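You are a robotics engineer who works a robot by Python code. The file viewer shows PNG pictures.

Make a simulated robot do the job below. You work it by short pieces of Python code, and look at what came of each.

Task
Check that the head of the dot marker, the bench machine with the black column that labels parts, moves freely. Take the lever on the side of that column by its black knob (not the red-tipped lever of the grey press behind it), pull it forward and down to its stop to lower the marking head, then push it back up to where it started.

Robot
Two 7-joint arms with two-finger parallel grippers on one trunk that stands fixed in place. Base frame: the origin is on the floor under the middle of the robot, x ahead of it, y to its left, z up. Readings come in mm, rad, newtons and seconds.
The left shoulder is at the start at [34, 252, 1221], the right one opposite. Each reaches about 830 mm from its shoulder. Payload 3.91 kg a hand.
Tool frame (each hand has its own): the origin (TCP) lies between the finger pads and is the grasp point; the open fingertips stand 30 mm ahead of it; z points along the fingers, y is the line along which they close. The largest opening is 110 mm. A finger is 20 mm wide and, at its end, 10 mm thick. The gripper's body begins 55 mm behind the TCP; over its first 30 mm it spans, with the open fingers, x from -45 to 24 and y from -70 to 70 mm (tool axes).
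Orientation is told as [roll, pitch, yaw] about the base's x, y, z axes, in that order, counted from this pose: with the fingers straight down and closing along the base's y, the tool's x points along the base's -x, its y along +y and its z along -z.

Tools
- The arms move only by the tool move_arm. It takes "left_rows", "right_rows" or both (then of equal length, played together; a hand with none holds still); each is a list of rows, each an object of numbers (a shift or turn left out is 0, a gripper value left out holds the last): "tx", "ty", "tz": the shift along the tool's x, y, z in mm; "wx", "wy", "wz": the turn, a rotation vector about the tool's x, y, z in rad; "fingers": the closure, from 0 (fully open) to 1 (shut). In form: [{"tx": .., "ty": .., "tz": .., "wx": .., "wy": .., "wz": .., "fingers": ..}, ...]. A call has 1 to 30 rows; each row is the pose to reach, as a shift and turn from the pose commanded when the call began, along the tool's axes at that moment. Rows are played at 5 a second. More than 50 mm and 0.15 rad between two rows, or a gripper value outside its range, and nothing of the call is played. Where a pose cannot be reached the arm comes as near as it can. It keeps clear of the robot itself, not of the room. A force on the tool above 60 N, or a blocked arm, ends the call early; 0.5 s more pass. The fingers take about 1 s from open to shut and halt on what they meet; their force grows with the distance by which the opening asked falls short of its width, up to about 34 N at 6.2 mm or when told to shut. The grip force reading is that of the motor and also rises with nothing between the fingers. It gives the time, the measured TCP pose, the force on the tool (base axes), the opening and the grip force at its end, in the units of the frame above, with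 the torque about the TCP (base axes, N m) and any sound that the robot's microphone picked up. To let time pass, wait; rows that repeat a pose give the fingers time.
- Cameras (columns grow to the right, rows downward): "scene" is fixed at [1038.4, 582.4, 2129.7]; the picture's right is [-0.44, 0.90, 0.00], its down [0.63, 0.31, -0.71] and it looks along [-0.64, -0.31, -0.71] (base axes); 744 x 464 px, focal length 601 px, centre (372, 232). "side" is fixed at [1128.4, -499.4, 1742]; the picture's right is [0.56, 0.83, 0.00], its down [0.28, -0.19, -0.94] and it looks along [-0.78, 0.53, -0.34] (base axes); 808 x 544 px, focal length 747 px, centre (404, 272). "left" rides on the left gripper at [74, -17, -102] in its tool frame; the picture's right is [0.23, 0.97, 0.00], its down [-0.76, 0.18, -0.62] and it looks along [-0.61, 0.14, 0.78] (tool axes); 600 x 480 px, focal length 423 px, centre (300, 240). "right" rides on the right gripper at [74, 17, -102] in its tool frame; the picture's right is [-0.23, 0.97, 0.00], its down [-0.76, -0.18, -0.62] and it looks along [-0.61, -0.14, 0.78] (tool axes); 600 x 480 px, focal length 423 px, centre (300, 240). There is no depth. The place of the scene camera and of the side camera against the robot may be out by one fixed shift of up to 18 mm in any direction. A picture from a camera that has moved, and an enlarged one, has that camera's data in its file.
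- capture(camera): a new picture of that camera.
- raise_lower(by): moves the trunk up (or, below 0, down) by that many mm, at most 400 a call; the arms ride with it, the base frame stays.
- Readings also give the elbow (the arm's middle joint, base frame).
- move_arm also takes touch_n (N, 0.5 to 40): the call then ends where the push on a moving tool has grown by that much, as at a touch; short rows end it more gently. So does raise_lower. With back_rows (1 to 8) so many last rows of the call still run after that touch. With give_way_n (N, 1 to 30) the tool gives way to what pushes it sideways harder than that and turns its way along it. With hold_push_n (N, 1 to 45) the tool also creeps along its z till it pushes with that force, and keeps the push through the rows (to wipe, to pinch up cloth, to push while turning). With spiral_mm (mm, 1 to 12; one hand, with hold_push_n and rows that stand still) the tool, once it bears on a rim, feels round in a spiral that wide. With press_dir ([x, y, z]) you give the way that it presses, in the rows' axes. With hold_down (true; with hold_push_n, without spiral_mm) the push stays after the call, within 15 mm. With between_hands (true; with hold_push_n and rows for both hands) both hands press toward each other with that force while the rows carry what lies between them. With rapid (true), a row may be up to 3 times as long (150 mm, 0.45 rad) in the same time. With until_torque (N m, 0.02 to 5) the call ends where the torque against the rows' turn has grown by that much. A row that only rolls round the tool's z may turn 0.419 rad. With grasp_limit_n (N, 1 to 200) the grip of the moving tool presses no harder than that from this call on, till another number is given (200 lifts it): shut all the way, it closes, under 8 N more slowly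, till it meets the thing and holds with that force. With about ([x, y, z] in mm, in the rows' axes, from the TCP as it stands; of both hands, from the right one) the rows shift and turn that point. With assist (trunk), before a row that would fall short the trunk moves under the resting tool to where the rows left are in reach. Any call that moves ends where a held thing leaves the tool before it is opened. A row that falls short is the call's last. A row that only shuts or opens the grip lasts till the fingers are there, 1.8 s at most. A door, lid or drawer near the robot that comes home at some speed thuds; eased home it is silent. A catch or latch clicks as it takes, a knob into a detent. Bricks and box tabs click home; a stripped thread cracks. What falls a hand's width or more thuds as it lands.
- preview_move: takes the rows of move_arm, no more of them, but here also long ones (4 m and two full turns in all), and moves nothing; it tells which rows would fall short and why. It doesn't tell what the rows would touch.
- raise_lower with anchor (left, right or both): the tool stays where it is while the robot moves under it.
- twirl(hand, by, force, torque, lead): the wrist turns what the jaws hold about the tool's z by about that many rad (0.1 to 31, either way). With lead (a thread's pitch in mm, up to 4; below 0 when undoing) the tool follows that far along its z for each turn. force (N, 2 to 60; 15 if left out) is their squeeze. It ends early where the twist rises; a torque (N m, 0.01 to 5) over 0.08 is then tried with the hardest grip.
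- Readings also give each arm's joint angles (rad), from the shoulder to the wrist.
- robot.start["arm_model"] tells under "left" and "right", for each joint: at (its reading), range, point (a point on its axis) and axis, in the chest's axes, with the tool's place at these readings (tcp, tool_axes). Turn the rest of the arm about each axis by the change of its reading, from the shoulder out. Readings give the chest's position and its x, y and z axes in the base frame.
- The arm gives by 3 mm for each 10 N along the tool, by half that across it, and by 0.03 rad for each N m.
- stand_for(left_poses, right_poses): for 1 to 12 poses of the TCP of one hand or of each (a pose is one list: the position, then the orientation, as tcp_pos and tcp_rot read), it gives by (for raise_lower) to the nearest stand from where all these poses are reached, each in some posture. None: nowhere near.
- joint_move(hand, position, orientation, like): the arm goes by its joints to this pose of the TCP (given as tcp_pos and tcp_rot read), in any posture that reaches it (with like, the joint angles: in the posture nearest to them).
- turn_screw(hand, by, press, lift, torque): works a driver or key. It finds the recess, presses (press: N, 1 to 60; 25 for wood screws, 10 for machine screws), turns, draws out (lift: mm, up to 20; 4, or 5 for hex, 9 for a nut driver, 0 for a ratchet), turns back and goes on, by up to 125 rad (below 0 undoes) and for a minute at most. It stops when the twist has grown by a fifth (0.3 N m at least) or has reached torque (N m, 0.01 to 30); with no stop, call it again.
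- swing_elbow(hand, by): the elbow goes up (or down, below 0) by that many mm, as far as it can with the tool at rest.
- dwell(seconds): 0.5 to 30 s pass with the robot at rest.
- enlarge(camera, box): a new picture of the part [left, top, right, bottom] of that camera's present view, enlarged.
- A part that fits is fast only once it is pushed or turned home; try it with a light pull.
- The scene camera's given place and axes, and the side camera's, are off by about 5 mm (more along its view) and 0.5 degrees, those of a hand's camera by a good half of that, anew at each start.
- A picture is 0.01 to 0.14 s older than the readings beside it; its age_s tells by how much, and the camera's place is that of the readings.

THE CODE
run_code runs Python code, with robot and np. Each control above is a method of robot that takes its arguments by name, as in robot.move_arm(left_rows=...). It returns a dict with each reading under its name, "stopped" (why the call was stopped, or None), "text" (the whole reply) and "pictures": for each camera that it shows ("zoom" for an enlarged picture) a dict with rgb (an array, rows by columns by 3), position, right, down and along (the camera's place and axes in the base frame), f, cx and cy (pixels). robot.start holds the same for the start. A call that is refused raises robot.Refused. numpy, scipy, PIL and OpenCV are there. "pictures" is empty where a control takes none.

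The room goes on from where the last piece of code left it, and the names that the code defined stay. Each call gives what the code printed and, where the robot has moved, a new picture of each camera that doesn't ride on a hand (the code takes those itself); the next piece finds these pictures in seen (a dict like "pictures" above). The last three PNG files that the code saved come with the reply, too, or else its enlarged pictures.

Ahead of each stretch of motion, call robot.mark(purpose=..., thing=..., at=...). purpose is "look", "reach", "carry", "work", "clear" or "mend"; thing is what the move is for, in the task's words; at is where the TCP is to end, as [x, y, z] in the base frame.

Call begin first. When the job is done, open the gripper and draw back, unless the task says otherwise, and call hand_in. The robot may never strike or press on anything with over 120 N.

Request:
begin()

```text
The code runs in /workdir/runs/start0.
time_s: 0.0
left_tcp_pos: [192.0, 230.2, 1477.6]
left_tcp_rot: [-0.001, -0.001, 0.0]
left_ft_force: [0.0, -0.3, 0.2]
left_wrist_torque: [0.04, -0.02, -0.04]
left_width: 110.0
left_grasp_force: 0.0
left_joint angles: [0.461, 2.56, 0.806, 1.672, -0.276, 2.011, -2.33]
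left_elbow: [0.2, 418.9, 1510.3]
right_tcp_pos: [451.5, -409.3, 1323.2]
right_tcp_rot: [0.001, 0.0, -0.002]
right_ft_force: [-0.5, 0.7, 0.4]
right_wrist_torque: [-0.01, 0.0, -0.03]
right_width: 110.2
right_grasp_force: 0.0
right_joint angles: [-0.159, 2.344, 0.689, 1.377, 2.236, -1.773, 0.311]
right_elbow: [158.3, -478.8, 1432.6]
trunk travel left (down, up): [-475.0, 39.0]
chest position: [14.7, 0.1, 1225.2]
chest axes: [[0.9602, 0.0, -0.2792], [0.0, 1.0, 0.0], [0.2792, 0.0, 0.9602]]
at 0 s; pictures: scene, side
```

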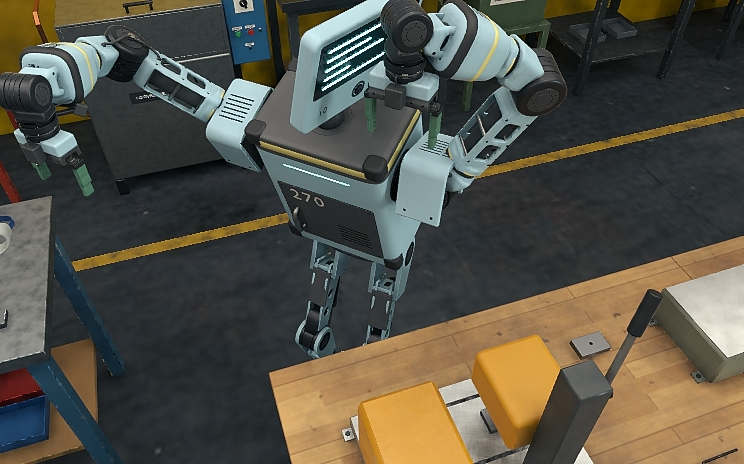

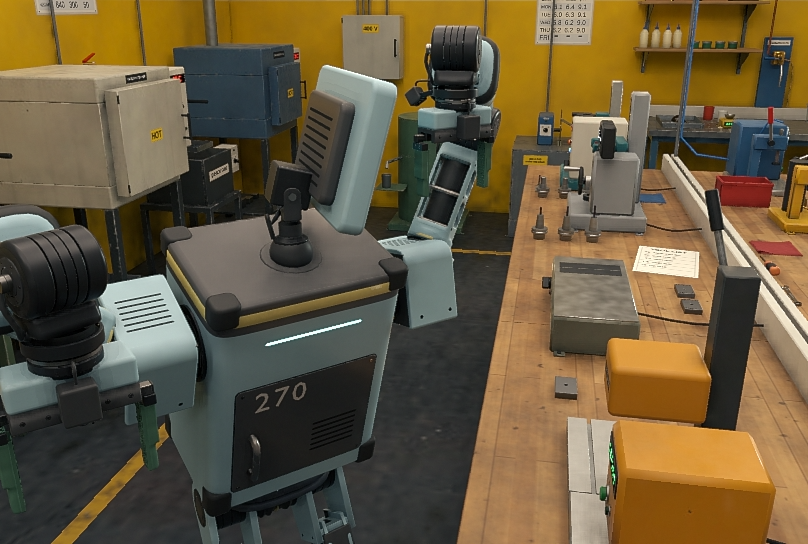

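```python
from PIL import Image
import json
print({k:v for k,v in robot.start.items() if k not in('pictures','text')})
def save(p,name):
    Image.fromarray(np.asarray(p['rgb']).astype(np.uint8)).save(name)
z1=robot.enlarge(camera='scene',box=[500,270,744,464])['pictures']['zoom']; save(z1,'z1.png')
z2=robot.enlarge(camera='side',box=[580,170,808,450])['pictures']['zoom']; save(z2,'z2.png')
for z in (z1,z2): print({k:v for k,v in z.items() if k!='rgb'}, z['rgb'].shape)
```

```text
{'stopped': None, 'time_s': 0.0, 'left_tcp_pos': [192.0, 230.2, 1477.6], 'left_tcp_rot': [-0.001, -0.001, 0.0], 'left_ft_force': [0.0, -0.3, 0.2], 'left_wrist_torque': [0.04, -0.02, -0.04], 'left_width': 110.0, 'left_grasp_force': 0.0, 'left_joint angles': [0.461, 2.56, 0.806, 1.672, -0.276, 2.011, -2.33], 'left_elbow': [0.2, 418.9, 1510.3], 'right_tcp_pos': [451.5, -409.3, 1323.2], 'right_tcp_rot': [0.001, 0.0, -0.002], 'right_ft_force': [-0.5, 0.7, 0.4], 'right_wrist_torque': [-0.01, 0.0, -0.03], 'right_width': 110.2, 'right_grasp_force': 0.0, 'right_joint angles': [-0.159, 2.344, 0.689, 1.377, 2.236, -1.773, 0.311], 'right_elbow': [158.3, -478.8, 1432.6], 'trunk travel left (down, up)': [-475.0, 39.0], 'chest position': [14.7, 0.1, 1225.2], 'chest axes': [[0.9602, 0.0, -0.2792], [0.0, 1.0, 0.0], [0.2792, 0.0, 0.9602]], 'arm_model': {'left': {'at': [0.46112, 2.56005, 0.80704, 1.6715, -0.27576, 2.00992, -2.33001], 'range': [[-1.15192, 2.96706], [-0.40143, 2.56563], [-2.56563, 2.56563], [0.03491, 2.51327], [-2.86234, 2.86234], [-2.00713, 2.00713], [-3.00197, 3.00197]], 'point': [[20.0, 182.0, 0.0], [20.0, 252.0, 0.0], [-17.1, 306.8, 74.7], [-90.4, 416.7, 268.9], [-53.2, 366.9, 350.7], [46.6, 229.9, 472.8], [62.1, 229.8, 420.1]], 'axis': [[0.0, -1.0, 0.0], [0.8955, 0.0, 0.445], [0.3718, -0.5494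, -0.7483], [0.8159, 0.5779, -0.0189], [-0.478, 0.6556, -0.5845], [0.6965, 0.6884, 0.2026], [-0.2812, 0.0021, 0.9596]], 'slides': [False, False, False, False, False, False, False], 'tcp': [100.1, 229.5, 290.5], 'tool_axes': [[-0.9596, 0.0, -0.2812], [0.0006, 1.0, -0.002], [0.2812, -0.0021, -0.9596]]}, 'right': {'at': [-0.15848, 2.34398, 0.68975, 1.37706, 2.23507, -1.7736, 0.30997], 'range': [[-1.15192, 2.96706], [-0.40143, 2.56563], [-2.56563, 2.56563], [0.03491, 2.51327], [-2.86234, 2.86234], [-2.00713, 2.00713], [-3.00197, 3.00197]], 'point': [[20.0, -182.0, 0.0], [20.0, -252.0, 0.0], [31.0, -323.5, 68.9], [81.7, -476.9, 239.3], [162.6, -471.2, 302.4], [337.9, -408.9, 397.4], [353.3, -408.8, 344.6]], 'axis': [[0.0, -1.0, 0.0], [-0.9875, 0.0, 0.1578], [0.1102, -0.7157, 0.6896], [-0.5413, 0.5387, 0.6456], [0.8392, 0.2983, 0.4547], [0.2925, -0.9525, 0.0851], [0.28, 0.0002, -0.96]], 'slides': [False, False, False, False, False, False, False], 'tcp': [391.1, -408.8, 215.0], 'tool_axes': [[-0.96, 0.0004, -0.28], [0.0004, 1.0, 0.0003], [0.28, 0.0002, -0.96]]}}}
{'position': array([1038.4,  582.4, 2129.7]), 'right': array([-0.4403,  0.8978,  0.    ]), 'down': array([ 0.6339,  0.3109, -0.7082]), 'along': array([-0.6358, -0.3118, -0.7061]), 'f': 1436.6, 'cx': -145.7, 'cy': -90.9, 'age_s': 0.129} (464, 744, 3)
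{'position': array([1128.4, -499.4, 1742. ]), 'right': array([0.5599, 0.8286, 0.    ]), 'down': array([ 0.2804, -0.1895, -0.941 ]), 'along': array([-0.7797,  0.5269, -0.3384]), 'f': 1451.9, 'cx': 23.1, 'cy': 198.2, 'age_s': 0.126} (544, 808, 3)
at 0 s; pictures: z1.png, z2.png
```

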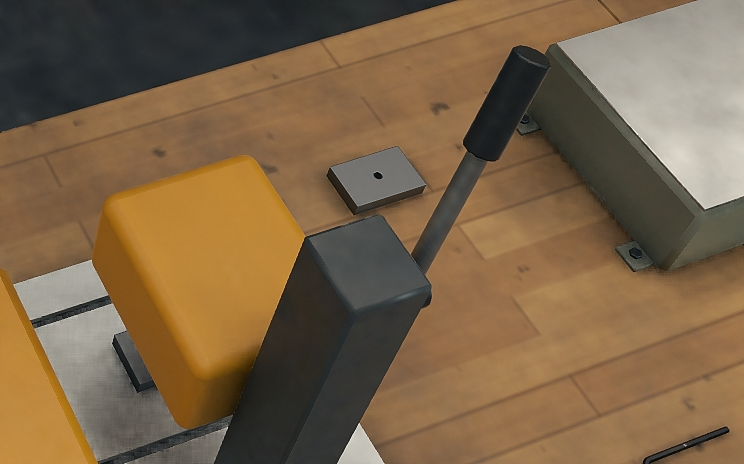

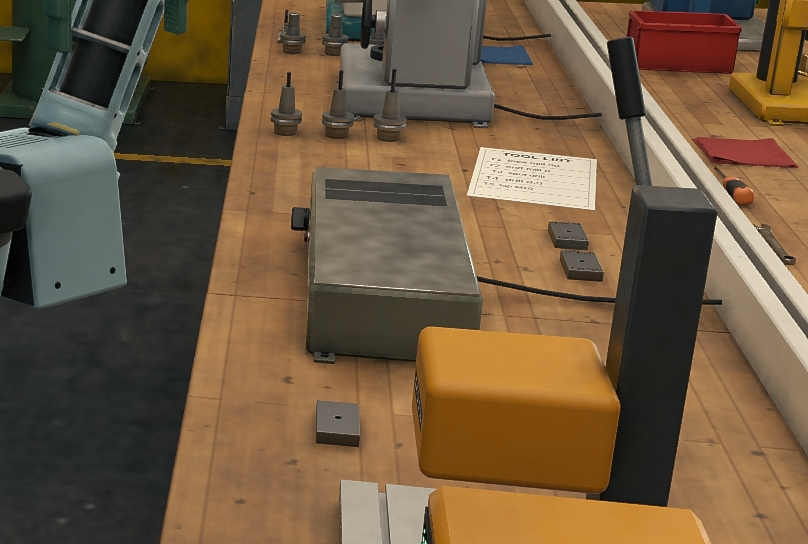

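```python
z3=robot.enlarge(camera='scene',box=[545,280,685,420])['pictures']['zoom']; save(z3,'z1.png')
z4=robot.enlarge(camera='side',box=[670,180,790,300])['pictures']['zoom']; save(z4,'z2.png')
for z in (z3,z4): print({k:v for k,v in z.items() if k!='rgb'}, z['rgb'].shape)
def ray(p,u,v):
    d=np.array(p['along'])+np.array(p['right'])*(u-p['cx'])/p['f']+np.array(p['down'])*(v-p['cy'])/p['f']
    return np.array(p['position'],float),d/np.linalg.norm(d)
def tri(*rs):
    A=np.zeros((3,3));b=np.zeros(3)
    for o,d in rs:
        M=np.eye(3)-np.outer(d,d);A+=M;b+=M@o
    x=np.linalg.solve(A,b)
    return x,[np.linalg.norm(np.cross(x-o,d)) for o,d in rs]
def proj(p,x):
    d=np.array(x)-np.array(p['position']);w=d@np.array(p['along'])
    return np.array([p['cx']+p['f']*(d@np.array(p['right']))/w,p['cy']+p['f']*(d@np.array(p['down']))/w])
def onz(r,z):
    o,d=r; return o+d*(z-o[2])/d[2]
print('top',tri(ray(z1,531,56),ray(z2,620,41)))
print('bot',tri(ray(z1,482,148),ray(z2,631,114)))
```

```text
{'position': array([1038.4,  582.4, 2129.7]), 'right': array([-0.4403,  0.8978,  0.    ]), 'down': array([ 0.6339,  0.3109, -0.7082]), 'along': array([-0.6358, -0.3118, -0.7061]), 'f': 1990.7, 'cx': -433.4, 'cy': -159.1, 'age_s': 0.129} (464, 744, 3)
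{'position': array([1128.4, -499.4, 1742. ]), 'right': array([0.5599, 0.8286, 0.    ]), 'down': array([ 0.2804, -0.1895, -0.941 ]), 'along': array([-0.7797,  0.5269, -0.3384]), 'f': 3387.8, 'cx': -1023.5, 'cy': 417.1, 'age_s': 0.126} (544, 808, 3)
top (array([ 333.95431583,  713.01809659, 1420.89722522]), [np.float64(3.1259340357110275), np.float64(3.1259340357112815)])
bot (array([ 361.48136264,  706.82774073, 1355.86515247]), [np.float64(1.5292850994337088), np.float64(1.5292850994333265)])
at 0 s; pictures: z1.png, z2.png
```

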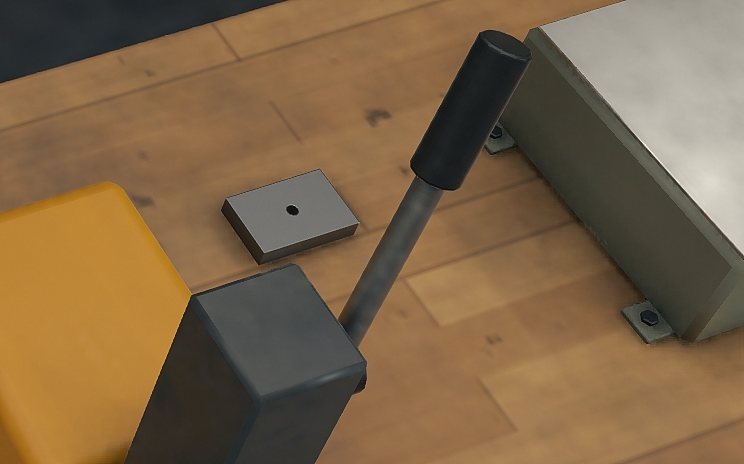

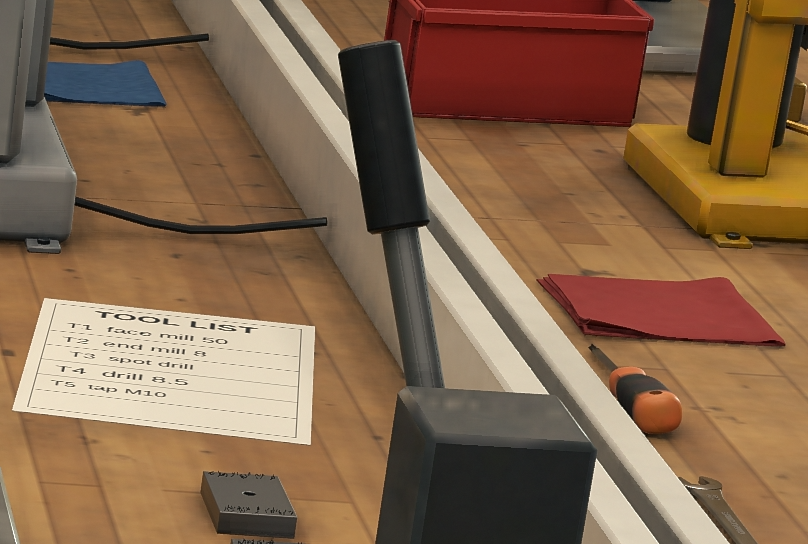

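```python
np.set_printoptions(precision=1,suppress=True)
def T(a,b,pa=z3,pb=z4):
    x,e=tri(ray(pa,*a),ray(pb,*b)); return x,round(e[0],1)
print('ktop',T((505,45),(369,47)))
print('kbot',T((436,174),(398,225)))
# column top corners: scene: A(192,296) B(298,264) C(367,366) D(258,401)
# side: far-left (402,388), far-right(556,396), near-right(596,447), near-left(433,441)
for n,a,b in [('A',(192,296),(433,441)),('B',(298,264),(402,388)),('C',(367,366),(556,396)),('D',(258,401),(596,447))]:
    print(n,T(a,b))
S=robot.start['pictures']
print('plate hole',T((377,175),(338,417),z1,z2))
for a,b in [((247,155),(421,327)),((105,199),(417,366))]:
    print('head',T(a,b,z1,z2))
```

```text
ktop (array([ 334.2,  713.1, 1421.8]), np.float64(2.5))
kbot (array([ 362.4,  707.1, 1354.6]), np.float64(2.1))
A (array([ 443. ,  622.3, 1304.2]), np.float64(2.5))
B (array([ 402.1,  663.8, 1304.8]), np.float64(1.7))
C (array([ 442.9,  703.7, 1304.8]), np.float64(0.8))
D (array([ 484.4,  662.4, 1305.5]), np.float64(1.5))
plate hole (array([ 45.9, 689.2, 901.3]), np.float64(2.7))
head (array([ 258.1,  566.7, 1132.1]), np.float64(0.6))
head (array([ 346.8,  471.4, 1143.1]), np.float64(10.4))
at 0 s; pictures: none, as the robot has not moved
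```

```python
pl=robot.capture(camera='left')['pictures']['left']; save(pl,'l.png')
pr=robot.capture(camera='right')['pictures']['right']; save(pr,'r.png')
z5=robot.enlarge(camera='scene',box=[580,350,640,410])['pictures']['zoom']; save(z5,'z1.png')
print({k:v for k,v in pl.items() if k!='rgb'})
```

```text
{'position': array([ 117.8,  213.7, 1579.4]), 'right': array([-0.2,  1. , -0. ]), 'down': array([0.8, 0.2, 0.6]), 'along': array([ 0.6,  0.1, -0.8]), 'f': 423.3, 'cx': 300.0, 'cy': 240.0, 'age_s': 0.025}
at 0 s; pictures: l.png, r.png, z1.png
```

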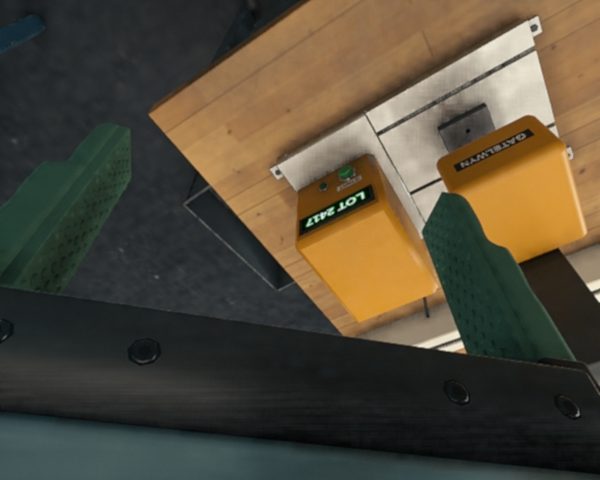

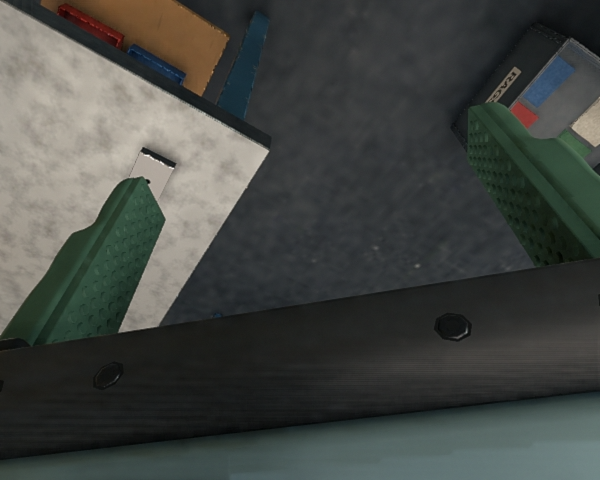

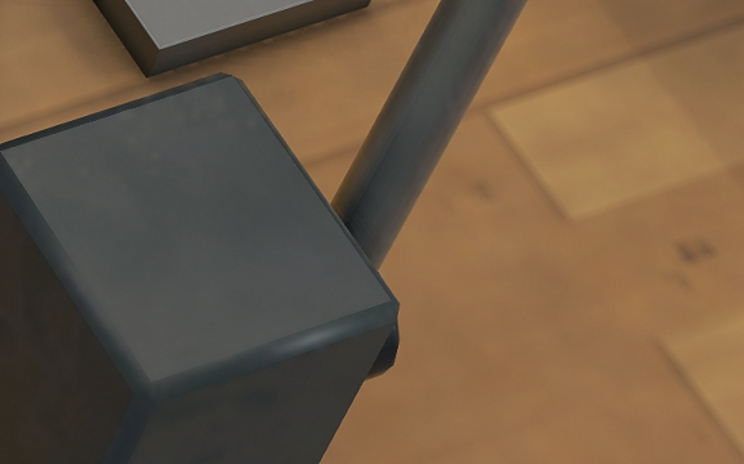

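```python
np.set_printoptions(precision=3,suppress=True)
def plane(p,a,b):
    o,d1=ray(p,*a);_,d2=ray(p,*b);n=np.cross(d1,d2);return o,n/np.linalg.norm(n)
o1,n1=plane(z3,(505,45),(350,331))
o2,n2=plane(z4,(369,47),(425,387))
d=np.cross(n1,n2);d/=np.linalg.norm(d);d*=np.sign(d[2])
print('dir',d)
# bench edge direction
zb=890
e1=onz(ray(S['scene'],270,373),zb);e2=onz(ray(S['scene'],743,237),zb);print(e1,e2,(e2-e1)/np.linalg.norm(e2-e1))
e1=onz(ray(S['side'],459,543),zb);e2=onz(ray(S['side'],527,168),zb);print(e1,e2,(e2-e1)/np.linalg.norm(e2-e1))
print('corner',tri(ray(S['scene'],270,373),ray(pl,149,113)))
L=np.array([-0.703,0.711,0]);L/=np.linalg.norm(L);F=np.array([-L[1],L[0],0]);U=np.array([0,0,1.])
M=np.array([F,L,U])
print(F,'dir m',M@d)
kt=np.array([334.2,713.1,1421.8]);kb=np.array([362.4,707.1,1354.6])
for n,p in [('kt',kt),('kb',kb),('B',[402.1,663.8,1304.8]),('C',[442.9,703.7,1304.8]),('A',[443,622.3,1304.2]),('head',[258.1,566.7,1132.1])]: print(n,M@np.array(p))
for s in range(100,220,20): print(s,M@(kb-s*d), proj(z5,kb-s*d))
o,dd=ray(z5,392,358)
for z in (1260,1240,1220,1200,1180): print(z,M@onz((o,dd),z))
print('knob dia',np.linalg.norm(kt-z4['position'])*62/z4['f'])
```

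```text
dir [-0.387  0.084  0.918]
[452.62  26.35 890.  ] [-533.004 1009.635  890.   ] [-0.708  0.706  0.   ]
[330.098 151.423 890.   ] [-1855.719  2333.11    890.   ] [-0.708  0.706  0.   ]
corner (array([450.059,  24.496, 884.598]), [np.float64(0.5282345234775531), np.float64(0.528234523477621)])
[-0.711 -0.703  0.   ] dir m [0.217 0.332 0.918]
kt [-739.025  272.108 1421.8  ]
kb [-754.86   248.014 1354.6  ]
B [-752.646  189.311 1304.8  ]
C [-809.712  188.998 1304.8  ]
A [-752.552  131.044 1304.2  ]
head [-581.978  221.509 1132.1  ]
100 [-776.523  214.816 1262.793] [354.477 252.982]
120 [-780.856  208.177 1244.431] [315.633 324.55 ]
140 [-785.189  201.537 1226.07 ] [277.456 394.889]
160 [-789.522  194.898 1207.708] [239.928 464.033]
180 [-793.854  188.258 1189.347] [203.032 532.01 ]
200 [-798.187  181.619 1170.985] [166.754 598.851]
1260 [-799.137  209.445 1260.   ]
1240 [-791.117  221.527 1240.   ]
1220 [-783.097  233.61  1220.   ]
1200 [-775.077  245.692 1200.   ]
1180 [-767.057  257.774 1180.   ]
knob dia 27.165914930213372
at 0 s; pictures: none, as the robot has not moved
```

```python
from scipy.spatial.transform import Rotation as Rot
from scipy.optimize import least_squares
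L=np.array([-0.7075,0.7067,0]);L/=np.linalg.norm(L);F=np.array([-L[1],L[0],0]);M=np.array([F,L,U])
am=robot.start['arm_model']['left']
q0=np.array(am['at']);rng=np.array(am['range']);P=np.array(am['point']);AX=np.array(am['axis']);AX/=np.linalg.norm(AX,axis=1)[:,None]
Cp=np.array(robot.start['chest position']);CA=np.array(robot.start['chest axes']).T
TA=np.array(am['tool_axes'])
print(Cp+CA@np.array(am['tcp']), CA@TA, CA@TA.T)
R0=np.diag([-1.,1,-1])
def rpy2R(r): return Rot.from_euler('xyz',r).as_matrix()@R0
def R2rpy(R): return Rot.from_matrix(R@R0.T).as_euler('xyz')
def fk(q,full=False):
    R=np.eye(3);t=np.zeros(3);pts=[]
    for i in range(7):
        pts.append(Cp+CA@(R@P[i]+t))
        Ri=Rot.from_rotvec(AX[i]*(q[i]-q0[i])).as_matrix()
        t=t+R@(P[i]-Ri@P[i]);R=R@Ri
    p=Cp+CA@(R@np.array(am['tcp'])+t);Rt=CA@R@TA.T
    return (p,Rt,pts) if full else (p,Rt)
print(fk(q0,True))
def ik(p,R,qi,w=0.5):
    def r(q):
        a,b=fk(q);return np.r_[a-p,200*Rot.from_matrix(b@R.T).as_rotvec(),w*(q-qi)]
    s=least_squares(r,np.clip(qi,rng[:,0]+.03,rng[:,1]-.03),bounds=(rng[:,0]+.02,rng[:,1]-.02))
    e=r(s.x);return s.x,np.linalg.norm(e[:3]),np.linalg.norm(e[3:6])/200
kc=(kt+kb)/2
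ax=d.copy()
hub=kb-119*d
print('hub',hub,M@hub,'kc',kc,M@kc)
def lev(th): # rotation of lever by th forward
    return Rot.from_rotvec(L*th).as_matrix()
print(M@(lev(0.5)@U))
```

```text
[ 191.924  229.6   1476.19 ] [[-0.843 -0.001 -0.538]
 [ 0.001  1.    -0.002]
 [ 0.538 -0.002 -0.843]] [[-1.     0.     0.002]
 [ 0.     1.    -0.002]
 [-0.002 -0.002 -1.   ]]
(array([ 191.924,  229.6  , 1476.19 ]), array([[-1.   ,  0.   ,  0.002],
       [ 0.   ,  1.   , -0.002],
       [-0.002, -0.002, -1.   ]]), [array([  33.904,  182.1  , 1219.616]), array([  33.904,  252.1  , 1219.616]), array([  19.137,  306.9  , 1301.701]), array([   2.975,  416.8  , 1508.637]), array([  61.533,  367.   , 1576.796]), array([ 191.451,  230.   , 1666.172]), array([ 191.62 ,  229.9  , 1611.242])])
hub [ 408.508  697.133 1245.349] [-781.922  203.647 1245.349] kc [ 348.3  710.1 1388.2] [-748.546  255.408 1388.2  ]
[-0.479  0.     0.878]
at 0 s; pictures: none, as the robot has not moved
```

```python
def lev(th): return Rot.from_rotvec(-L*th).as_matrix()
def gripR(alpha,beta,flip,ax=None):
    ax=d if ax is None else ax
    t=np.cross(-L,ax);t/=np.linalg.norm(t)   # tangent (forward)
    s=np.cross(ax,t); s*=np.sign(s@L)       # lateral (left)
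    a=np.cos(beta)*t+np.sin(beta)*s          # side from which the hand comes
    z=-(np.cos(alpha)*ax+np.sin(alpha)*a)
    y=np.cross(ax,a)
    x=np.cross(y,z)
    # flip 0: camera (tool +x) on the 'a'/under side
    if (x@(np.cos(alpha)*a-np.sin(alpha)*ax)>0)==bool(flip): x,y=-x,-y
    return np.array([x,y,z]).T
def marg(q): return np.minimum(q-rng[:,0],rng[:,1]-q)
import time
t0=time.time()
for flip in (0,1):
  for beta in (0,45,-45):
    for alpha in (-30,0,30,60):
        R=gripR(np.radians(alpha),np.radians(beta),flip)
        q=q0.copy();Ra=fk(q0)[1];pa=fk(q0)[0];rv=Rot.from_matrix(R@Ra.T).as_rotvec()
        for s in np.linspace(.2,1,5):
            q,e,er=ik(pa+s*(kc-pa),Rot.from_rotvec(rv*s).as_matrix()@Ra,q)
        out=[]
        for th in np.radians([0,20,40,60,80,100,120]):
            q,e,er=ik(hub+lev(th)@(kc-hub),lev(th)@R,q)
            m=marg(q);out.append(f"{'X' if e>2 or er>.02 else ''}{m.min():.2f}j{m.argmin()+1}")
        print(flip,beta,alpha,'turn %.2f'%np.linalg.norm(rv),out)
print(time.time()-t0)
```

```text
0 0 -30 turn 0.78 ['X0.02j6', '0.02j6', '0.19j7', '0.24j7', '0.19j2', '0.14j2', 'X0.02j2']
0 0 0 turn 0.84 ['0.02j7', '0.07j6', '0.13j6', '0.08j7', '0.02j7', '0.02j7', '0.02j7']
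0 0 30 turn 1.16 ['0.41j7', '0.21j6', '0.06j7', '0.02j7', '0.02j7', '0.02j7', '0.02j7']
0 0 60 turn 1.57 ['0.60j2', '0.33j5', '0.02j5', 'X0.02j2', 'X0.02j1', 'X0.02j1', 'X0.02j1']
0 45 -30 turn 0.15 ['X0.02j7', 'X0.02j7', 'X0.02j7', '0.02j7', '0.08j4', 'X0.02j5', 'X0.02j5']
0 45 0 turn 0.41 ['X0.02j7', 'X0.02j7', 'X0.02j7', '0.02j7', '0.02j7', 'X0.02j5', 'X0.02j5']
0 45 30 turn 0.93 ['X0.02j1', 'X0.02j7', 'X0.02j1', 'X0.02j1', '0.02j5', 'X0.02j5', 'X0.02j5']
0 45 60 turn 1.45 ['X0.02j7', 'X0.02j1', 'X0.02j1', '0.02j5', '0.02j5', 'X0.02j5', 'X0.02j7']
0 -45 -30 turn 1.56 ['X0.02j6', '0.29j2', '0.15j2', '0.09j2', '0.02j7', '0.02j7', '0.27j2']
0 -45 0 turn 1.57 ['0.20j6', '0.37j2', '0.21j2', '0.16j2', '0.10j2', 'X0.02j2', '0.02j2']
0 -45 30 turn 1.72 ['0.45j2', '0.40j2', '0.29j4', '0.02j5', 'X0.02j2', 'X0.02j2', 'X0.02j1']
0 -45 60 turn 1.96 ['0.48j6', '0.43j2', '0.03j5', 'X0.02j2', 'X0.02j6', 'X0.02j6', 'X0.02j1']
1 0 -30 turn 2.50 ['X0.02j6', 'X0.02j4', 'X0.02j4', 'X0.02j4', 'X0.02j4', 'X0.02j4', '0.02j6']
1 0 0 turn 2.41 ['X0.02j7', 'X0.02j7', 'X0.02j7', 'X0.02j4', 'X0.02j4', 'X0.02j4', 'X0.02j6']
1 0 30 turn 2.38 ['X0.02j7', 'X0.02j7', 'X0.02j4', 'X0.02j4', 'X0.02j4', 'X0.02j1', 'X0.02j1']
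1 0 60 turn 2.40 ['X0.02j2', 'X0.02j2', 'X0.02j2', 'X0.02j6', 'X0.02j6', 'X0.02j1', 'X0.02j1']
1 45 -30 turn 3.08 ['X0.02j6', '0.02j2', '0.02j2', '0.02j2', '0.08j4', 'X0.02j2', 'X0.02j2']
1 45 0 turn 3.10 ['0.26j6', '0.13j2', '0.02j2', '0.12j2', '0.10j2', 'X0.02j5', '0.02j2']
1 45 30 turn 3.12 ['0.37j2', '0.25j2', '0.19j2', '0.17j2', '0.02j2', '0.02j2', 'X0.02j7']
1 45 60 turn 3.14 ['X0.02j2', 'X0.02j1', 'X0.02j1', 'X0.02j1', 'X0.02j1', 'X0.02j1', 'X0.02j1']
1 -45 -30 turn 1.82 ['X0.02j6', 'X0.02j6', 'X0.02j1', 'X0.02j1', 'X0.02j1', 'X0.02j1', 'X0.02j1']
1 -45 0 turn 1.65 ['0.02j5', 'X0.02j2', 'X0.02j2', 'X0.02j2', 'X0.02j2', 'X0.02j6', 'X0.02j6']
1 -45 30 turn 1.59 ['X0.02j5', 'X0.02j2', 'X0.02j2', 'X0.02j2', 'X0.02j6', 'X0.02j6', 'X0.02j1']
1 -45 60 turn 1.67 ['X0.02j2', 'X0.02j7', 'X0.02j7', 'X0.02j2', 'X0.02j6', 'X0.02j6', 'X0.02j2']
37.86469912528992
at 0 s; pictures: none, as the robot has not moved
```

```python
cur_p=np.array(robot.start['left_tcp_pos']);cur_R=rpy2R(robot.start['left_tcp_rot'])
def rows_for(poses,p0,Rr,fingers=None):
    rows=[]
    for i,(p,R) in enumerate(poses):
        t=Rr.T@(p-p0);w=Rot.from_matrix(Rr.T@R).as_rotvec()
        r=dict(tx=float(t[0]),ty=float(t[1]),tz=float(t[2]),wx=float(w[0]),wy=float(w[1]),wz=float(w[2]))
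        if fingers is not None:
            f=fingers[i] if hasattr(fingers,'__len__') else fingers
            if f is not None: r['fingers']=float(f)
        rows.append(r)
    return rows
def cand(alpha,beta,flip,ths=range(0,121,10)):
    R=gripR(np.radians(alpha),np.radians(beta),flip)
    poses=[(kc-90*R[:,2],R)]+[(hub+lev(np.radians(t))@(kc-hub),lev(np.radians(t))@R) for t in ths]
    return poses
for c in [(0,0,0),(15,0,0),(30,0,0),(15,-20,0),(0,-45,0),(30,45,1)]:
    r=robot.preview_move(left_rows=rows_for(cand(*c),cur_p,cur_R))
    print(c,r['text'],'\n')
print({k:v for k,v in r.items() if k!='text'})
```

```text
(0, 0, 0) left hand would fall short: row 1, 2 (row 1: joint 6, 7 at its end (1 is at the shoulder); short by 70.0 mm and 0.105 rad; another posture of the arm reaches the last pose; with assist the robot looks for a place from which the rows are in reach) 

(15, 0, 0) left hand would fall short: row 11, 12, 13, 14 (row 11: joint 2, 5 at its end (1 is at the shoulder); short by 22.0 mm and 0.157 rad; another posture of the arm reaches the last pose; with assist the robot looks for a place from which the rows are in reach) 

(30, 0, 0) left hand would fall short: row 10, 11, 12, 13, 14 (row 10: joint 2, 5 at its end (1 is at the shoulder); short by 22.0 mm and 0.14 rad; another posture of the arm reaches the last pose; with assist the robot looks for a place from which the rows are in reach) 

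(15, -20, 0) left hand would fall short: row 11, 12, 13, 14 (row 11: joint 2, 5 at its end (1 is at the shoulder); short by 26.0 mm and 0.175 rad; another posture of the arm reaches the last pose; with assist the robot looks for a place from which the rows are in reach) 

(0, -45, 0) left hand would fall short: row 1, 2, 12, 13, 14 (row 1: joint 6 at its end (1 is at the shoulder); short by 53.0 mm and 0.157 rad; another posture of the arm reaches the last pose; with assist the robot looks for a place from which the rows are in reach) 

(30, 45, 1) left hand would fall short: row 13, 14 (row 13: joint 2, 7 at its end (1 is at the shoulder); short by 19.0 mm and 0.175 rad; another posture of the arm reaches the last pose; with assist the robot looks for a place from which the rows are in reach) 

{'stopped': None, 'left hand would fall short': 'row 13, 14 (row 13: joint 2, 7 at its end (1 is at the shoulder); short by 19.0 mm and 0.175 rad; another posture of the arm reaches the last pose; with assist the robot looks for a place from which the rows are in reach)', 'pictures': {}}
at 0 s; pictures: scene, side
```

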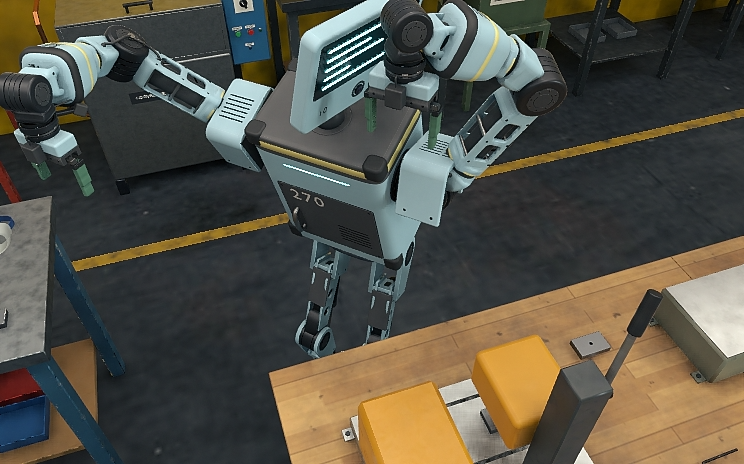

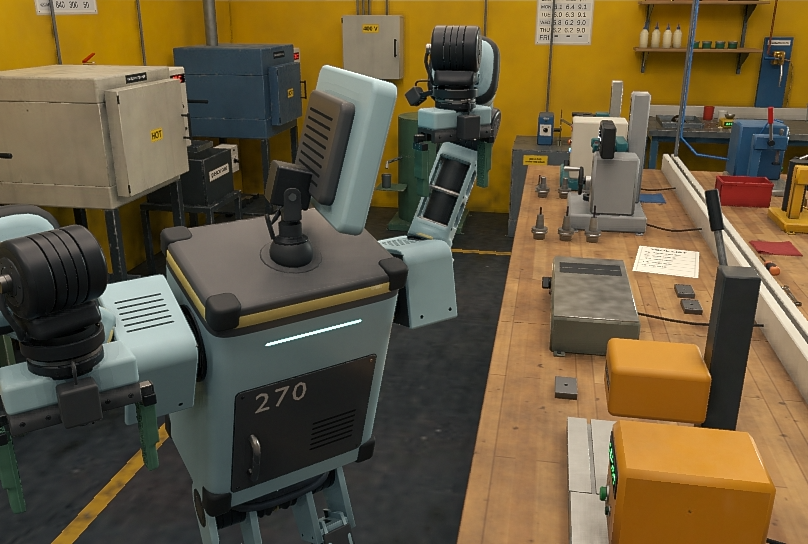

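```python
def bfk(Q):
    n=len(Q);R=np.tile(np.eye(3),(n,1,1));t=np.zeros((n,3));pts=[];axs=[]
    for i in range(7):
        pts.append(R@P[i]+t);axs.append(R@AX[i])
        a=AX[i];K=np.array([[0,-a[2],a[1]],[a[2],0,-a[0]],[-a[1],a[0],0]]);dq=(Q[:,i]-q0[i])[:,None,None]
        Ri=np.eye(3)+np.sin(dq)*K+(1-np.cos(dq))*(K@K)
        t=t+np.einsum('nij,nj->ni',R,P[i]-Ri@P[i]);R=R@Ri
    p=(R@np.array(am['tcp'])+t)
    pts=np.stack(pts,1);axs=np.stack(axs,1)
    J=np.concatenate([np.cross(axs,p[:,None]-pts)@CA.T,200*axs@CA.T],2).transpose(0,2,1)
    return p@CA.T+Cp,CA@R@TA.T,J,pts@CA.T+Cp
def bik(p,R,Q,it=25,k=0.1):
    Q=Q.copy()
    for j in range(it):
        a,b,J,_=bfk(Q)
        e=np.c_[p-a,200*Rot.from_matrix(R@b.transpose(0,2,1)).as_rotvec()]
        Ji=J.transpose(0,2,1)@np.linalg.inv(J@J.transpose(0,2,1)+25*np.eye(6))
        dq=np.einsum('nij,nj->ni',Ji,e)
        if j<it-4:
            g=np.exp(-5*(Q-rng[:,0]))-np.exp(-5*(rng[:,1]-Q))
            g=g/(np.abs(g).max(1,keepdims=True)+.02)*k
            dq+=g-np.einsum('nij,nj->ni',Ji@J,g)
        dq/=np.maximum(1,np.abs(dq).max(1,keepdims=True)/.4)
        Q=Q+dq
    a,b,J,pts=bfk(Q)
    e=np.linalg.norm(np.c_[p-a,200*Rot.from_matrix(R@b.transpose(0,2,1)).as_rotvec()],axis=1)
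    m=np.minimum(Q-rng[:,0],rng[:,1]-Q).min(1)
    return Q,np.where(e>2,-1,m),pts
t0=time.time()
G=[(a,b,f) for a in (-15,0,15,30,45,60) for b in range(-120,121,30) for f in (0,1)]
ns=8
rs=np.random.RandomState(0)
Rg=np.repeat(np.array([gripR(np.radians(a),np.radians(b),f) for a,b,f in G]),ns,0)
Q=rs.uniform(rng[:,0]+.3,rng[:,1]-.3,(len(Rg),7))
ths=np.arange(0,121,15);res=[];Qs=[];Es=[]
for i,t in enumerate(ths):
    Rl=lev(np.radians(t))
    Q,m,pts=bik(np.tile(hub+Rl@(kc-hub),(len(Rg),1)),Rl@Rg,Q,it=50 if i==0 else 14)
    res.append(m);Qs.append(Q);Es.append(pts[:,3])
res=np.array(res).T;Qs=np.array(Qs);Es=np.array(Es)
sc=res[:,:8].min(1)
seenG=set()
np.set_printoptions(precision=2,suppress=True,linewidth=200)
for i in np.argsort(-sc)[:150]:
    key=(G[i//ns],tuple(np.sign(Qs[0,i,[5]])))
    if key in seenG: continue
    seenG.add(key);print(G[i//ns],res[i],Qs[0,i],Qs[6,i],Es[0,i].round(),Es[6,i].round())
    if len(seenG)>25:break
print(time.time()-t0)
```

```text
(60, 60, 0) [0.58 0.74 0.87 0.8  0.78 0.77 0.64 0.45 0.22] [-0.21  1.42  1.48  1.2  -1.09  1.33  2.42] [ 0.04  0.73  1.19  1.53 -0.56  1.37  0.5 ] [  27.  586. 1201.] [-10. 495. 995.]
(45, 60, 0) [0.44 0.58 0.74 0.69 0.62 0.64 0.76 0.7  0.49] [-0.2   1.55  1.51  1.09 -1.27  1.57  2.48] [ 0.09  0.59  1.29  1.75 -0.84  1.17  0.72] [  47.  585. 1240.] [ -8. 460. 962.]
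(45, 60, 1) [0.44 0.58 0.73 0.69 0.62 0.64 0.71 0.55 0.36] [-0.19  1.55  1.5   1.09  1.87 -1.57  2.48] [ 0.26  0.55  1.33  1.75  2.14 -1.3   0.82] [  47.  585. 1240.] [ 36. 450. 951.]
(45, 30, 0) [0.56 0.73 0.55 0.43 0.41 0.51 0.7  0.52 0.22] [-0.16  1.45  1.5   1.44  1.48 -1.44 -0.  ] [ 0.51  0.33  1.35  1.81  2.12 -1.2  -2.  ] [  32.  586. 1210.] [109. 389. 924.]
(45, 60, 0) [0.44 0.55 0.69 0.69 0.62 0.64 0.67 0.36 0.01] [-0.07  1.55  1.38  1.09  1.86 -1.57 -0.66] [ 0.32  0.54  1.35  1.75  2.1  -1.34 -2.29] [  47.  585. 1240.] [ 50. 447. 949.]
(60, 60, 1) [0.53 0.62 0.72 0.75 0.71 0.61 0.47 0.31 0.12] [ 0.43  1.39  1.02  1.2   1.88 -1.44  2.47] [ 0.33  0.65  1.27  1.53  2.31 -1.54  0.7 ] [  55.  584. 1187.] [ 55. 477. 973.]
(60, 30, 0) [ 0.81  0.68  0.53  0.48  0.53  0.68  0.56  0.28 -0.05] [-0.03  1.3   1.39  1.61  1.43 -1.19  0.01] [ 0.66  0.38  1.36  1.61  2.26 -1.45 -2.12] [  21.  581. 1161.] [149. 404. 945.]
(60, 60, 0) [ 0.64  0.72  0.77  0.77  0.71  0.6   0.44  0.23 -0.11] [-0.    1.42  1.32  1.2   2.   -1.37 -0.7 ] [ 0.38  0.64  1.29  1.53  2.27 -1.57 -2.41] [  35.  585. 1197.] [ 67. 474. 972.]
(60, 0, 1) [0.65 0.46 0.29 0.23 0.29 0.47 0.64 0.44 0.09] [-0.19  1.37  1.43  1.8  -2.21  1.35  0.72] [-0.31  0.79  0.72  1.78 -2.22 -1.17 -0.14] [  21.  584. 1186.] [ -71.  501. 1024.]
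(60, 0, 0) [0.59 0.46 0.29 0.23 0.29 0.47 0.74 0.66 0.2 ] [ 0.19  1.35  1.13  1.8   0.88 -1.42  0.66] [0.01 0.53 0.84 1.78 0.45 0.93 0.2 ] [  42.  583. 1172.] [-22. 439. 948.]
(60, 0, 1) [0.58 0.46 0.29 0.23 0.29 0.47 0.65 0.64 0.18] [-0.24  1.38  1.47  1.8   0.94 -1.34 -2.42] [ 0.44  0.25  1.12  1.78 -0.36  0.9  -2.28] [  19.  584. 1188.] [ 96. 361. 910.]
(30, 60, 0) [0.22 0.39 0.57 0.6  0.48 0.46 0.56 0.45 0.09] [-0.34  1.7   1.68  0.95  1.68 -1.79 -0.67] [ 0.17  0.47  1.35  1.96  1.93 -1.05 -2.15] [  73.  578. 1280.] [ 10. 428. 937.]
(60, 60, 1) [ 0.66  0.76  0.83  0.8   0.78  0.73  0.51  0.21 -0.12] [-0.11  1.42  1.41  1.2  -1.12  1.35 -0.71] [ 0.25  0.67  1.25  1.53 -0.76  1.49 -2.49] [  31.  586. 1199.] [ 37. 482. 977.]
(45, 0, 1) [0.45 0.59 0.35 0.22 0.21 0.33 0.56 0.61 0.34] [-0.13  1.5   1.42  1.6  -2.02  1.56  0.61] [-0.4   0.67  0.86  1.95 -2.2  -0.82 -0.15] [  40.  586. 1223.] [-107.  476. 1016.]
(45, 0, 0) [0.26 0.33 0.35 0.22 0.21 0.33 0.54 0.57 0.34] [ 1.06  1.35  0.45  1.6   0.91 -1.74  0.49] [ 0.58  0.14  1.31  1.95  2.14 -0.87 -1.72] [  94.  580. 1197.] [136. 327. 911.]
(45, 0, 1) [0.46 0.51 0.35 0.22 0.21 0.33 0.56 0.67 0.48] [-0.25  1.5   1.53  1.6   1.13 -1.55 -2.53] [ 0.16  0.31  1.06  1.95 -0.25  0.58 -2.31] [  38.  586. 1224.] [ 10. 378. 911.]
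(15, 60, 1) [0.18 0.18 0.19 0.38 0.36 0.3  0.36 0.55 0.15] [ 0.09  1.89  0.92  0.78 -1.32  1.83 -0.76] [ 0.16  0.4   1.34  2.15 -1.58  0.91 -1.84] [  76.  560. 1342.] [  3. 409. 926.]
(30, 0, 0) [0.29 0.32 0.47 0.26 0.18 0.23 0.41 0.69 0.77] [ 0.19  1.65  1.06  1.35  1.3  -1.71  0.52] [-0.52  0.61  0.98  2.1   1.12  0.51 -0.26] [  53.  582. 1269.] [-140.  464. 1028.]
(60, -90, 1) [0.51 0.41 0.28 0.23 0.23 0.12 0.15 0.13 0.12] [2.34 0.21 1.19 0.92 0.8  1.5  1.04] [ 0.95 -0.17  0.97  2.36  2.39  0.64  1.55] [ 311.  349. 1380.] [253. 220. 969.]
(60, -30, 0) [0.3  0.25 0.24 0.11 0.13 0.28 0.39 0.47 0.59] [ 0.77  1.59  0.32  1.74  0.69 -1.71  1.21] [ 0.65 -0.01  1.14  1.99 -0.41  0.52  1.06] [  52.  585. 1247.] [165. 276. 913.]
(60, -30, 1) [0.28 0.39 0.24 0.11 0.13 0.28 0.52 0.67 0.36] [-0.35  1.58  1.46  1.74  0.68 -1.72 -1.95] [-0.08  0.6   0.64  1.99 -1.88 -1.02 -0.27] [  56.  585. 1243.] [-38. 454. 963.]
(15, 0, 0) [0.27 0.16 0.1  0.32 0.2  0.17 0.29 0.51 0.58] [ 0.32  1.88  0.65  1.04  1.67 -1.74  0.4 ] [ 0.21  0.27  1.26  2.23  1.39 -0.64 -0.8 ] [  53.  564. 1339.] [ 19. 369. 907.]
(60, -60, 0) [0.22 0.22 0.35 0.2  0.1  0.14 0.19 0.17 0.31] [ 1.87  0.36  0.57  1.45  1.89  1.65 -2.78] [ 0.88 -0.21  1.15  2.2   2.16 -0.06 -1.46] [ 340.  384. 1249.] [231. 210. 953.]
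(60, -60, 1) [0.44 0.34 0.32 0.2  0.1  0.14 0.2  0.18 0.31] [2.21 0.04 1.07 1.45 1.36 1.15 0.34] [ 0.87 -0.2   1.13  2.2   2.38 -0.04  1.46] [ 340.  292. 1347.] [227. 212. 950.]
(15, 30, 1) [0.08 0.22 0.42 0.44 0.28 0.24 0.34 0.55 0.5 ] [-0.32  1.8   1.64  0.96 -1.71  1.92 -0.15] [-0.18  0.44  1.22  2.17 -1.37  0.39 -1.45] [  91.  570. 1306.] [-87. 420. 957.]
(15, 30, 0) [0.08 0.22 0.42 0.44 0.28 0.24 0.34 0.55 0.55] [-0.33  1.8   1.65  0.96  1.42 -1.92 -0.15] [-0.17  0.44  1.23  2.17  1.76 -0.4  -1.44] [  92.  570. 1306.] [-84. 419. 955.]
2.8682034015655518
at 0 s; pictures: none, as the robot has not moved
```

```python
def transit(alpha,beta,n=12,back=100):
    R=gripR(np.radians(alpha),np.radians(beta),1)
    pre=kc-back*R[:,2]
    Q,m,_=bik(pre[None],R[None],np.array([[-0.11,1.42,1.41,1.2,-1.12,1.35,-0.71]]),it=12,k=0.0)
    qs=[q0+(Q[0]-q0)*s for s in np.linspace(0,1,n+1)[1:]]
    return [fk(q) for q in qs],Q[0],R
for a,b in [(60,60),(50,60),(50,45),(60,45),(55,75),(70,60)]:
    tr,qp,R=transit(a,b)
    poses=tr+cand(a,b,1)[1:]
    r=robot.preview_move(left_rows=rows_for(poses,cur_p,cur_R))
    print(a,b,qp,r['text'])
tr,qp,R=transit(55,60)
for p,Rr in tr: print(p,M@p,Rr[:,2])
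```

```text
60 60 [-0.02  1.41  1.65  1.09 -1.27  1.67 -0.71] left hand would fall short: row 23, 24, 25 (row 23: joint 1, 7 at its end (1 is at the shoulder); short by 9.0 mm and 0.052 rad; another posture of the arm reaches the last pose; with assist the robot looks for a place from which the rows are in reach)
50 60 [-0.03  1.55  1.69  0.97 -1.41  1.82 -0.7 ] left hand would fall short: row 24, 25 (row 24: joint 1, 7 at its end (1 is at the shoulder); short by 27.0 mm and 0.192 rad; another posture of the arm reaches the last pose; with assist the robot looks for a place from which the rows are in reach)
50 45 [-0.07  1.43  1.73  1.32 -1.52  1.7  -0.34] left hand would fall short: row 23, 24, 25 (row 23: joint 1, 7 at its end (1 is at the shoulder); short by 3.0 mm and 0.017 rad; another posture of the arm reaches the last pose; with assist the robot looks for a place from which the rows are in reach)
60 45 [-0.05  1.28  1.69  1.46 -1.45  1.52 -0.35] left hand would fall short: row 12, 14, 15, 16, 17, 18, 25 (row 12: joint 6 at its end (1 is at the shoulder); short by 58.0 mm and 4.869 rad; another posture of the arm reaches the last pose; with assist the robot looks for a place from which the rows are in reach)
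55 75 [ 0.01  1.83  1.56  0.27 -1.28  1.98 -1.25] left hand would fall short: row 25 (row 25: joint 6, 7 at its end (1 is at the shoulder); short by 11.0 mm and 0.07 rad; another posture of the arm reaches the last pose; with assist the robot looks for a place from which the rows are in reach)
70 60 [-0.01  1.28  1.6   1.19 -1.13  1.52 -0.75] left hand would fall short: row 25 (row 25: joint 6, 7 at its end (1 is at the shoulder); short by 22.0 mm and 0.157 rad; another posture of the arm reaches the last pose; with assist the robot looks for a place from which the rows are in reach)
[ 207.7   248.05 1491.5 ] [-322.28   28.35 1491.5 ] [ 0.1  -0.09 -0.99]
[ 223.12  270.68 1506.67] [-349.19   33.44 1506.67] [ 0.2  -0.18 -0.96]
[ 237.91  298.24 1520.79] [-379.14   42.44 1520.79] [ 0.3  -0.27 -0.92]
[ 251.75  331.22 1532.72] [-412.26   55.96 1532.72] [ 0.39 -0.36 -0.85]
[ 264.2   369.85 1541.19] [-448.39   74.46 1541.19] [ 0.48 -0.43 -0.77]
[ 274.71  413.99 1544.86] [-487.04   98.21 1544.86] [ 0.56 -0.48 -0.68]
[ 282.61  463.08 1542.43] [-527.35  127.31 1542.43] [ 0.64 -0.51 -0.58]
[ 287.12  516.19 1532.74] [-568.12  161.65 1532.74] [ 0.71 -0.51 -0.48]
[ 287.39  571.99 1514.86] [-607.79  200.9  1514.86] [ 0.78 -0.48 -0.39]
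[ 282.55  628.83 1488.22] [-644.58  244.49 1488.22] [ 0.85 -0.44 -0.31]
[ 271.78  684.78 1452.67] [-676.55  291.65 1452.67] [ 0.9  -0.36 -0.25]
[ 254.37  737.76 1408.51] [-701.74  341.41 1408.51] [ 0.94 -0.28 -0.2 ]
at 0 s; pictures: scene, side
```

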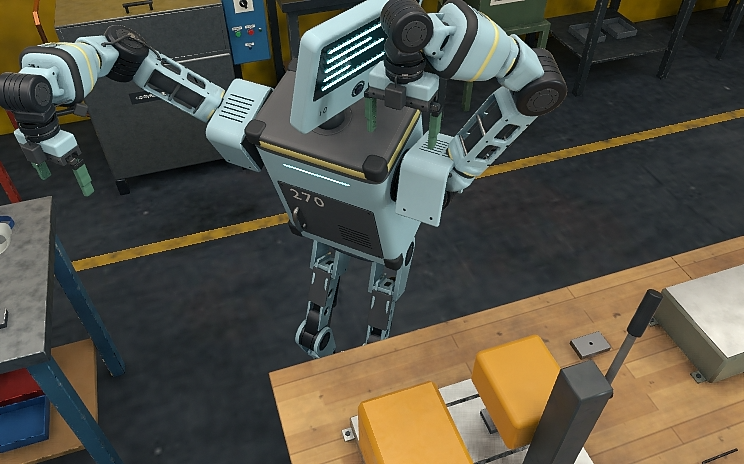

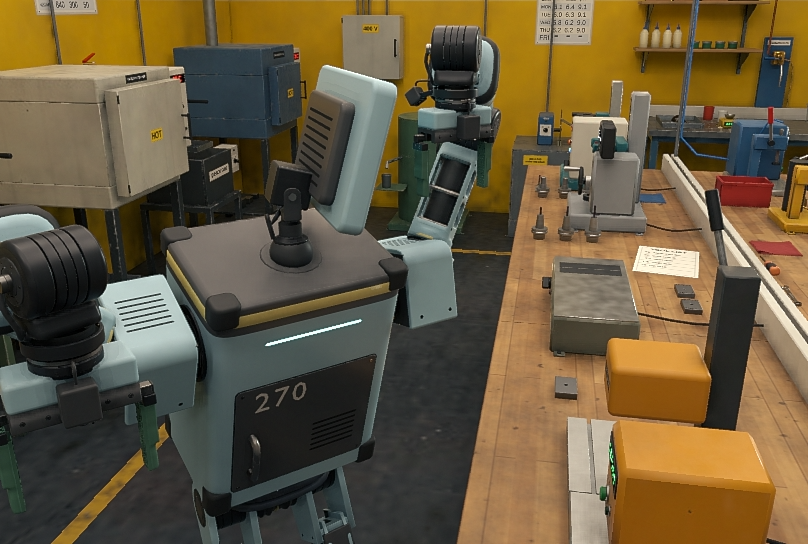

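```python
AL,BE=65,60
def hand_pts(w=110):
    pts=[]
    for s in(-1,1):
        for z in np.linspace(-55,30,10):
            for x in(-10,10):
                for y in (w/2,w/2+12): pts.append((x,s*y,z))
    for x in np.linspace(-45,24,4):
        for y in np.linspace(-70,70,8):
            for z in(-55,-85,-120): pts.append((x,y,z))
    for dx in (-20,20):
        for dy in (-25,25):
            for dz in (-20,20): pts.append((74+dx,-17+dy,-102+dz))
    return np.array(pts,float)
def segd(X,a,b):
    u=b-a;s=np.clip((X-a)@u/(u@u),0,1);return np.linalg.norm(X-a-s[:,None]*u,axis=1)
def boxd(Xm,lo,hi): return np.linalg.norm(np.maximum(0,np.maximum(np.array(lo)-Xm,Xm-np.array(hi))),axis=1)
def clear(p,R,w=110):
    X=p+hand_pts(w)@R.T;Xm=X@M.T
    return (segd(X,hub,kt).min()-14, boxd(Xm,[-811,126,890],[-752,185,1305]).min(), boxd(Xm,[-755,90,1000],[-578,222,1138]).min())
R=gripR(np.radians(AL),np.radians(BE),1);pre=kc-100*R[:,2]
_,qp,_=transit(AL,BE)
N=26
ss=np.linspace(0,1,N+1)[1:];ss=0.6*ss+0.4*(3*ss**2-2*ss**3)
c1=M.T@np.array([-430,130,1490.]);c2=pre-70*R[:,2]+np.array([0,-45,10])
path=[]
for s in ss:
    p=(1-s)**3*cur_p+3*s*(1-s)**2*c1+3*s*s*(1-s)*c2+s**3*pre
    path.append((p,fk(q0+(qp-q0)*s)[1]))
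path[-1]=(pre,R)
q=q0[None].copy();pp,Rp=cur_p,cur_R
for p,Rr in path:
    q,m,pts=bik(p[None],Rr[None],q,it=10,k=0.02)
    print((M@p).round(),'step %.0f %.3f'%(np.linalg.norm(p-pp),Rot.from_matrix(Rp.T@Rr).magnitude()),np.round(clear(p,Rr)),q[0],m,pts[0,3].round());pp,Rp=p,Rr
rows=rows_for(path,cur_p,cur_R)
print([round(float(np.linalg.norm([r['wx'],r['wy'],r['wz']])),2) for r in rows])
print(robot.preview_move(left_rows=rows)['text'])
```

```text
[-308.   35. 1478.] step 13 0.054 [410. 418. 377.] [ 0.48  2.52  0.8   1.67 -0.3   2.   -2.31] [0.] [   0.  429. 1501.]
[-320.   44. 1479.] step 15 0.061 [393. 407. 370.] [ 0.5   2.47  0.78  1.68 -0.33  1.99 -2.29] [0.01] [  -3.  443. 1492.]
[-333.   56. 1479.] step 17 0.070 [374. 395. 361.] [ 0.53  2.42  0.76  1.68 -0.35  1.98 -2.26] [0.03] [  -8.  457. 1480.]
[-348.   68. 1478.] step 20 0.079 [353. 382. 352.] [ 0.56  2.36  0.72  1.69 -0.38  1.97 -2.24] [0.04] [ -13.  473. 1466.]
[-364.   83. 1477.] step 22 0.087 [330. 368. 341.] [ 0.6   2.3   0.68  1.69 -0.42  1.96 -2.21] [0.05] [ -18.  488. 1450.]
[-381.   99. 1475.] step 24 0.096 [306. 353. 329.] [ 0.65  2.23  0.63  1.68 -0.45  1.95 -2.17] [0.05] [ -23.  504. 1432.]
[-400.  117. 1472.] step 26 0.104 [281. 337. 317.] [ 0.71  2.16  0.58  1.67 -0.48  1.95 -2.13] [0.06] [ -26.  519. 1411.]
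[-419.  135. 1469.] step 27 0.112 [256. 321. 303.] [ 0.78  2.09  0.52  1.65 -0.52  1.95 -2.09] [0.06] [ -28.  533. 1389.]
[-440.  155. 1465.] step 29 0.119 [233. 304. 290.] [ 0.86  2.02  0.46  1.62 -0.56  1.96 -2.04] [0.05] [ -28.  546. 1366.]
[-461.  175. 1460.] step 29 0.126 [213. 288. 277.] [ 0.94  1.95  0.39  1.58 -0.61  1.97 -1.98] [0.04] [ -26.  557. 1343.]
[-482.  195. 1455.] step 30 0.132 [197. 274. 264.] [ 1.04  1.88  0.33  1.54 -0.66  1.99 -1.91] [0.02] [ -21.  566. 1320.]
[-504.  215. 1449.] step 30 0.137 [183. 261. 252.] [ 1.15  1.81  0.26  1.48 -0.72  2.01 -1.84] [-0.] [ -13.  573. 1298.]
[-525.  235. 1444.] step 30 0.141 [164. 248. 243.] [ 1.28  1.74  0.19  1.42 -0.78  2.04 -1.76] [-0.03] [  -1.  579. 1278.]
[-546.  254. 1438.] step 29 0.144 [142. 237. 235.] [ 1.45  1.65  0.12  1.35 -0.88  2.09 -1.65] [-0.08] [  19.  584. 1258.]
[-566.  272. 1431.] step 28 0.146 [121. 220. 230.] [ 1.53  1.5   0.25  1.28 -1.07  2.2  -1.51] [-0.19] [  59.  585. 1242.]
[-585.  288. 1426.] step 26 0.147 [105. 204. 228.] [ 1.51  1.44  0.38  1.21 -1.18  2.23 -1.44] [-0.23] [  73.  584. 1235.]
[-603.  302. 1420.] step 24 0.147 [ 77. 192. 227.] [ 1.46  1.42  0.48  1.15 -1.27  2.23 -1.39] [-0.22] [  77.  583. 1231.]
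[-620.  315. 1414.] step 22 0.145 [ 54. 184. 227.] [ 1.43  1.41  0.56  1.09 -1.34  2.21 -1.33] [-0.2] [  80.  583. 1227.]
[-636.  325. 1410.] step 19 0.142 [ 40. 180. 229.] [ 1.39  1.39  0.64  1.05 -1.41  2.18 -1.27] [-0.17] [  81.  583. 1223.]
[-650.  333. 1405.] step 17 0.138 [ 37. 178. 231.] [ 1.36  1.38  0.7   1.03 -1.47  2.14 -1.2 ] [-0.14] [  83.  582. 1219.]
[-662.  339. 1401.] step 14 0.133 [ 42. 178. 233.] [ 1.33  1.36  0.77  1.02 -1.52  2.11 -1.12] [-0.1] [  86.  582. 1214.]
[-673.  343. 1398.] step 12 0.126 [ 46. 176. 236.] [ 1.29  1.34  0.83  1.02 -1.57  2.07 -1.04] [-0.06] [  90.  581. 1208.]
[-682.  345. 1396.] step 10 0.118 [ 52. 170. 239.] [ 1.26  1.32  0.89  1.04 -1.61  2.03 -0.95] [-0.03] [  94.  580. 1202.]
[-690.  346. 1394.] step 8 0.109 [ 58. 165. 242.] [ 1.22  1.3   0.93  1.07 -1.65  2.   -0.85] [0.01] [  98.  579. 1195.]
[-696.  345. 1392.] step 7 0.099 [ 63. 159. 245.] [ 1.19  1.27  0.97  1.1  -1.67  1.96 -0.77] [0.05] [ 102.  578. 1188.]
[-701.  343. 1391.] step 5 0.087 [ 67. 155. 248.] [ 1.15  1.25  1.    1.14 -1.69  1.92 -0.68] [0.09] [ 105.  576. 1181.]
[0.05, 0.12, 0.19, 0.26, 0.35, 0.45, 0.55, 0.66, 0.78, 0.9, 1.03, 1.16, 1.3, 1.44, 1.58, 1.72, 1.86, 2.0, 2.13, 2.26, 2.39, 2.51, 2.62, 2.73, 2.82, 2.91]
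every row is in reach
at 0 s; pictures: scene, side
```

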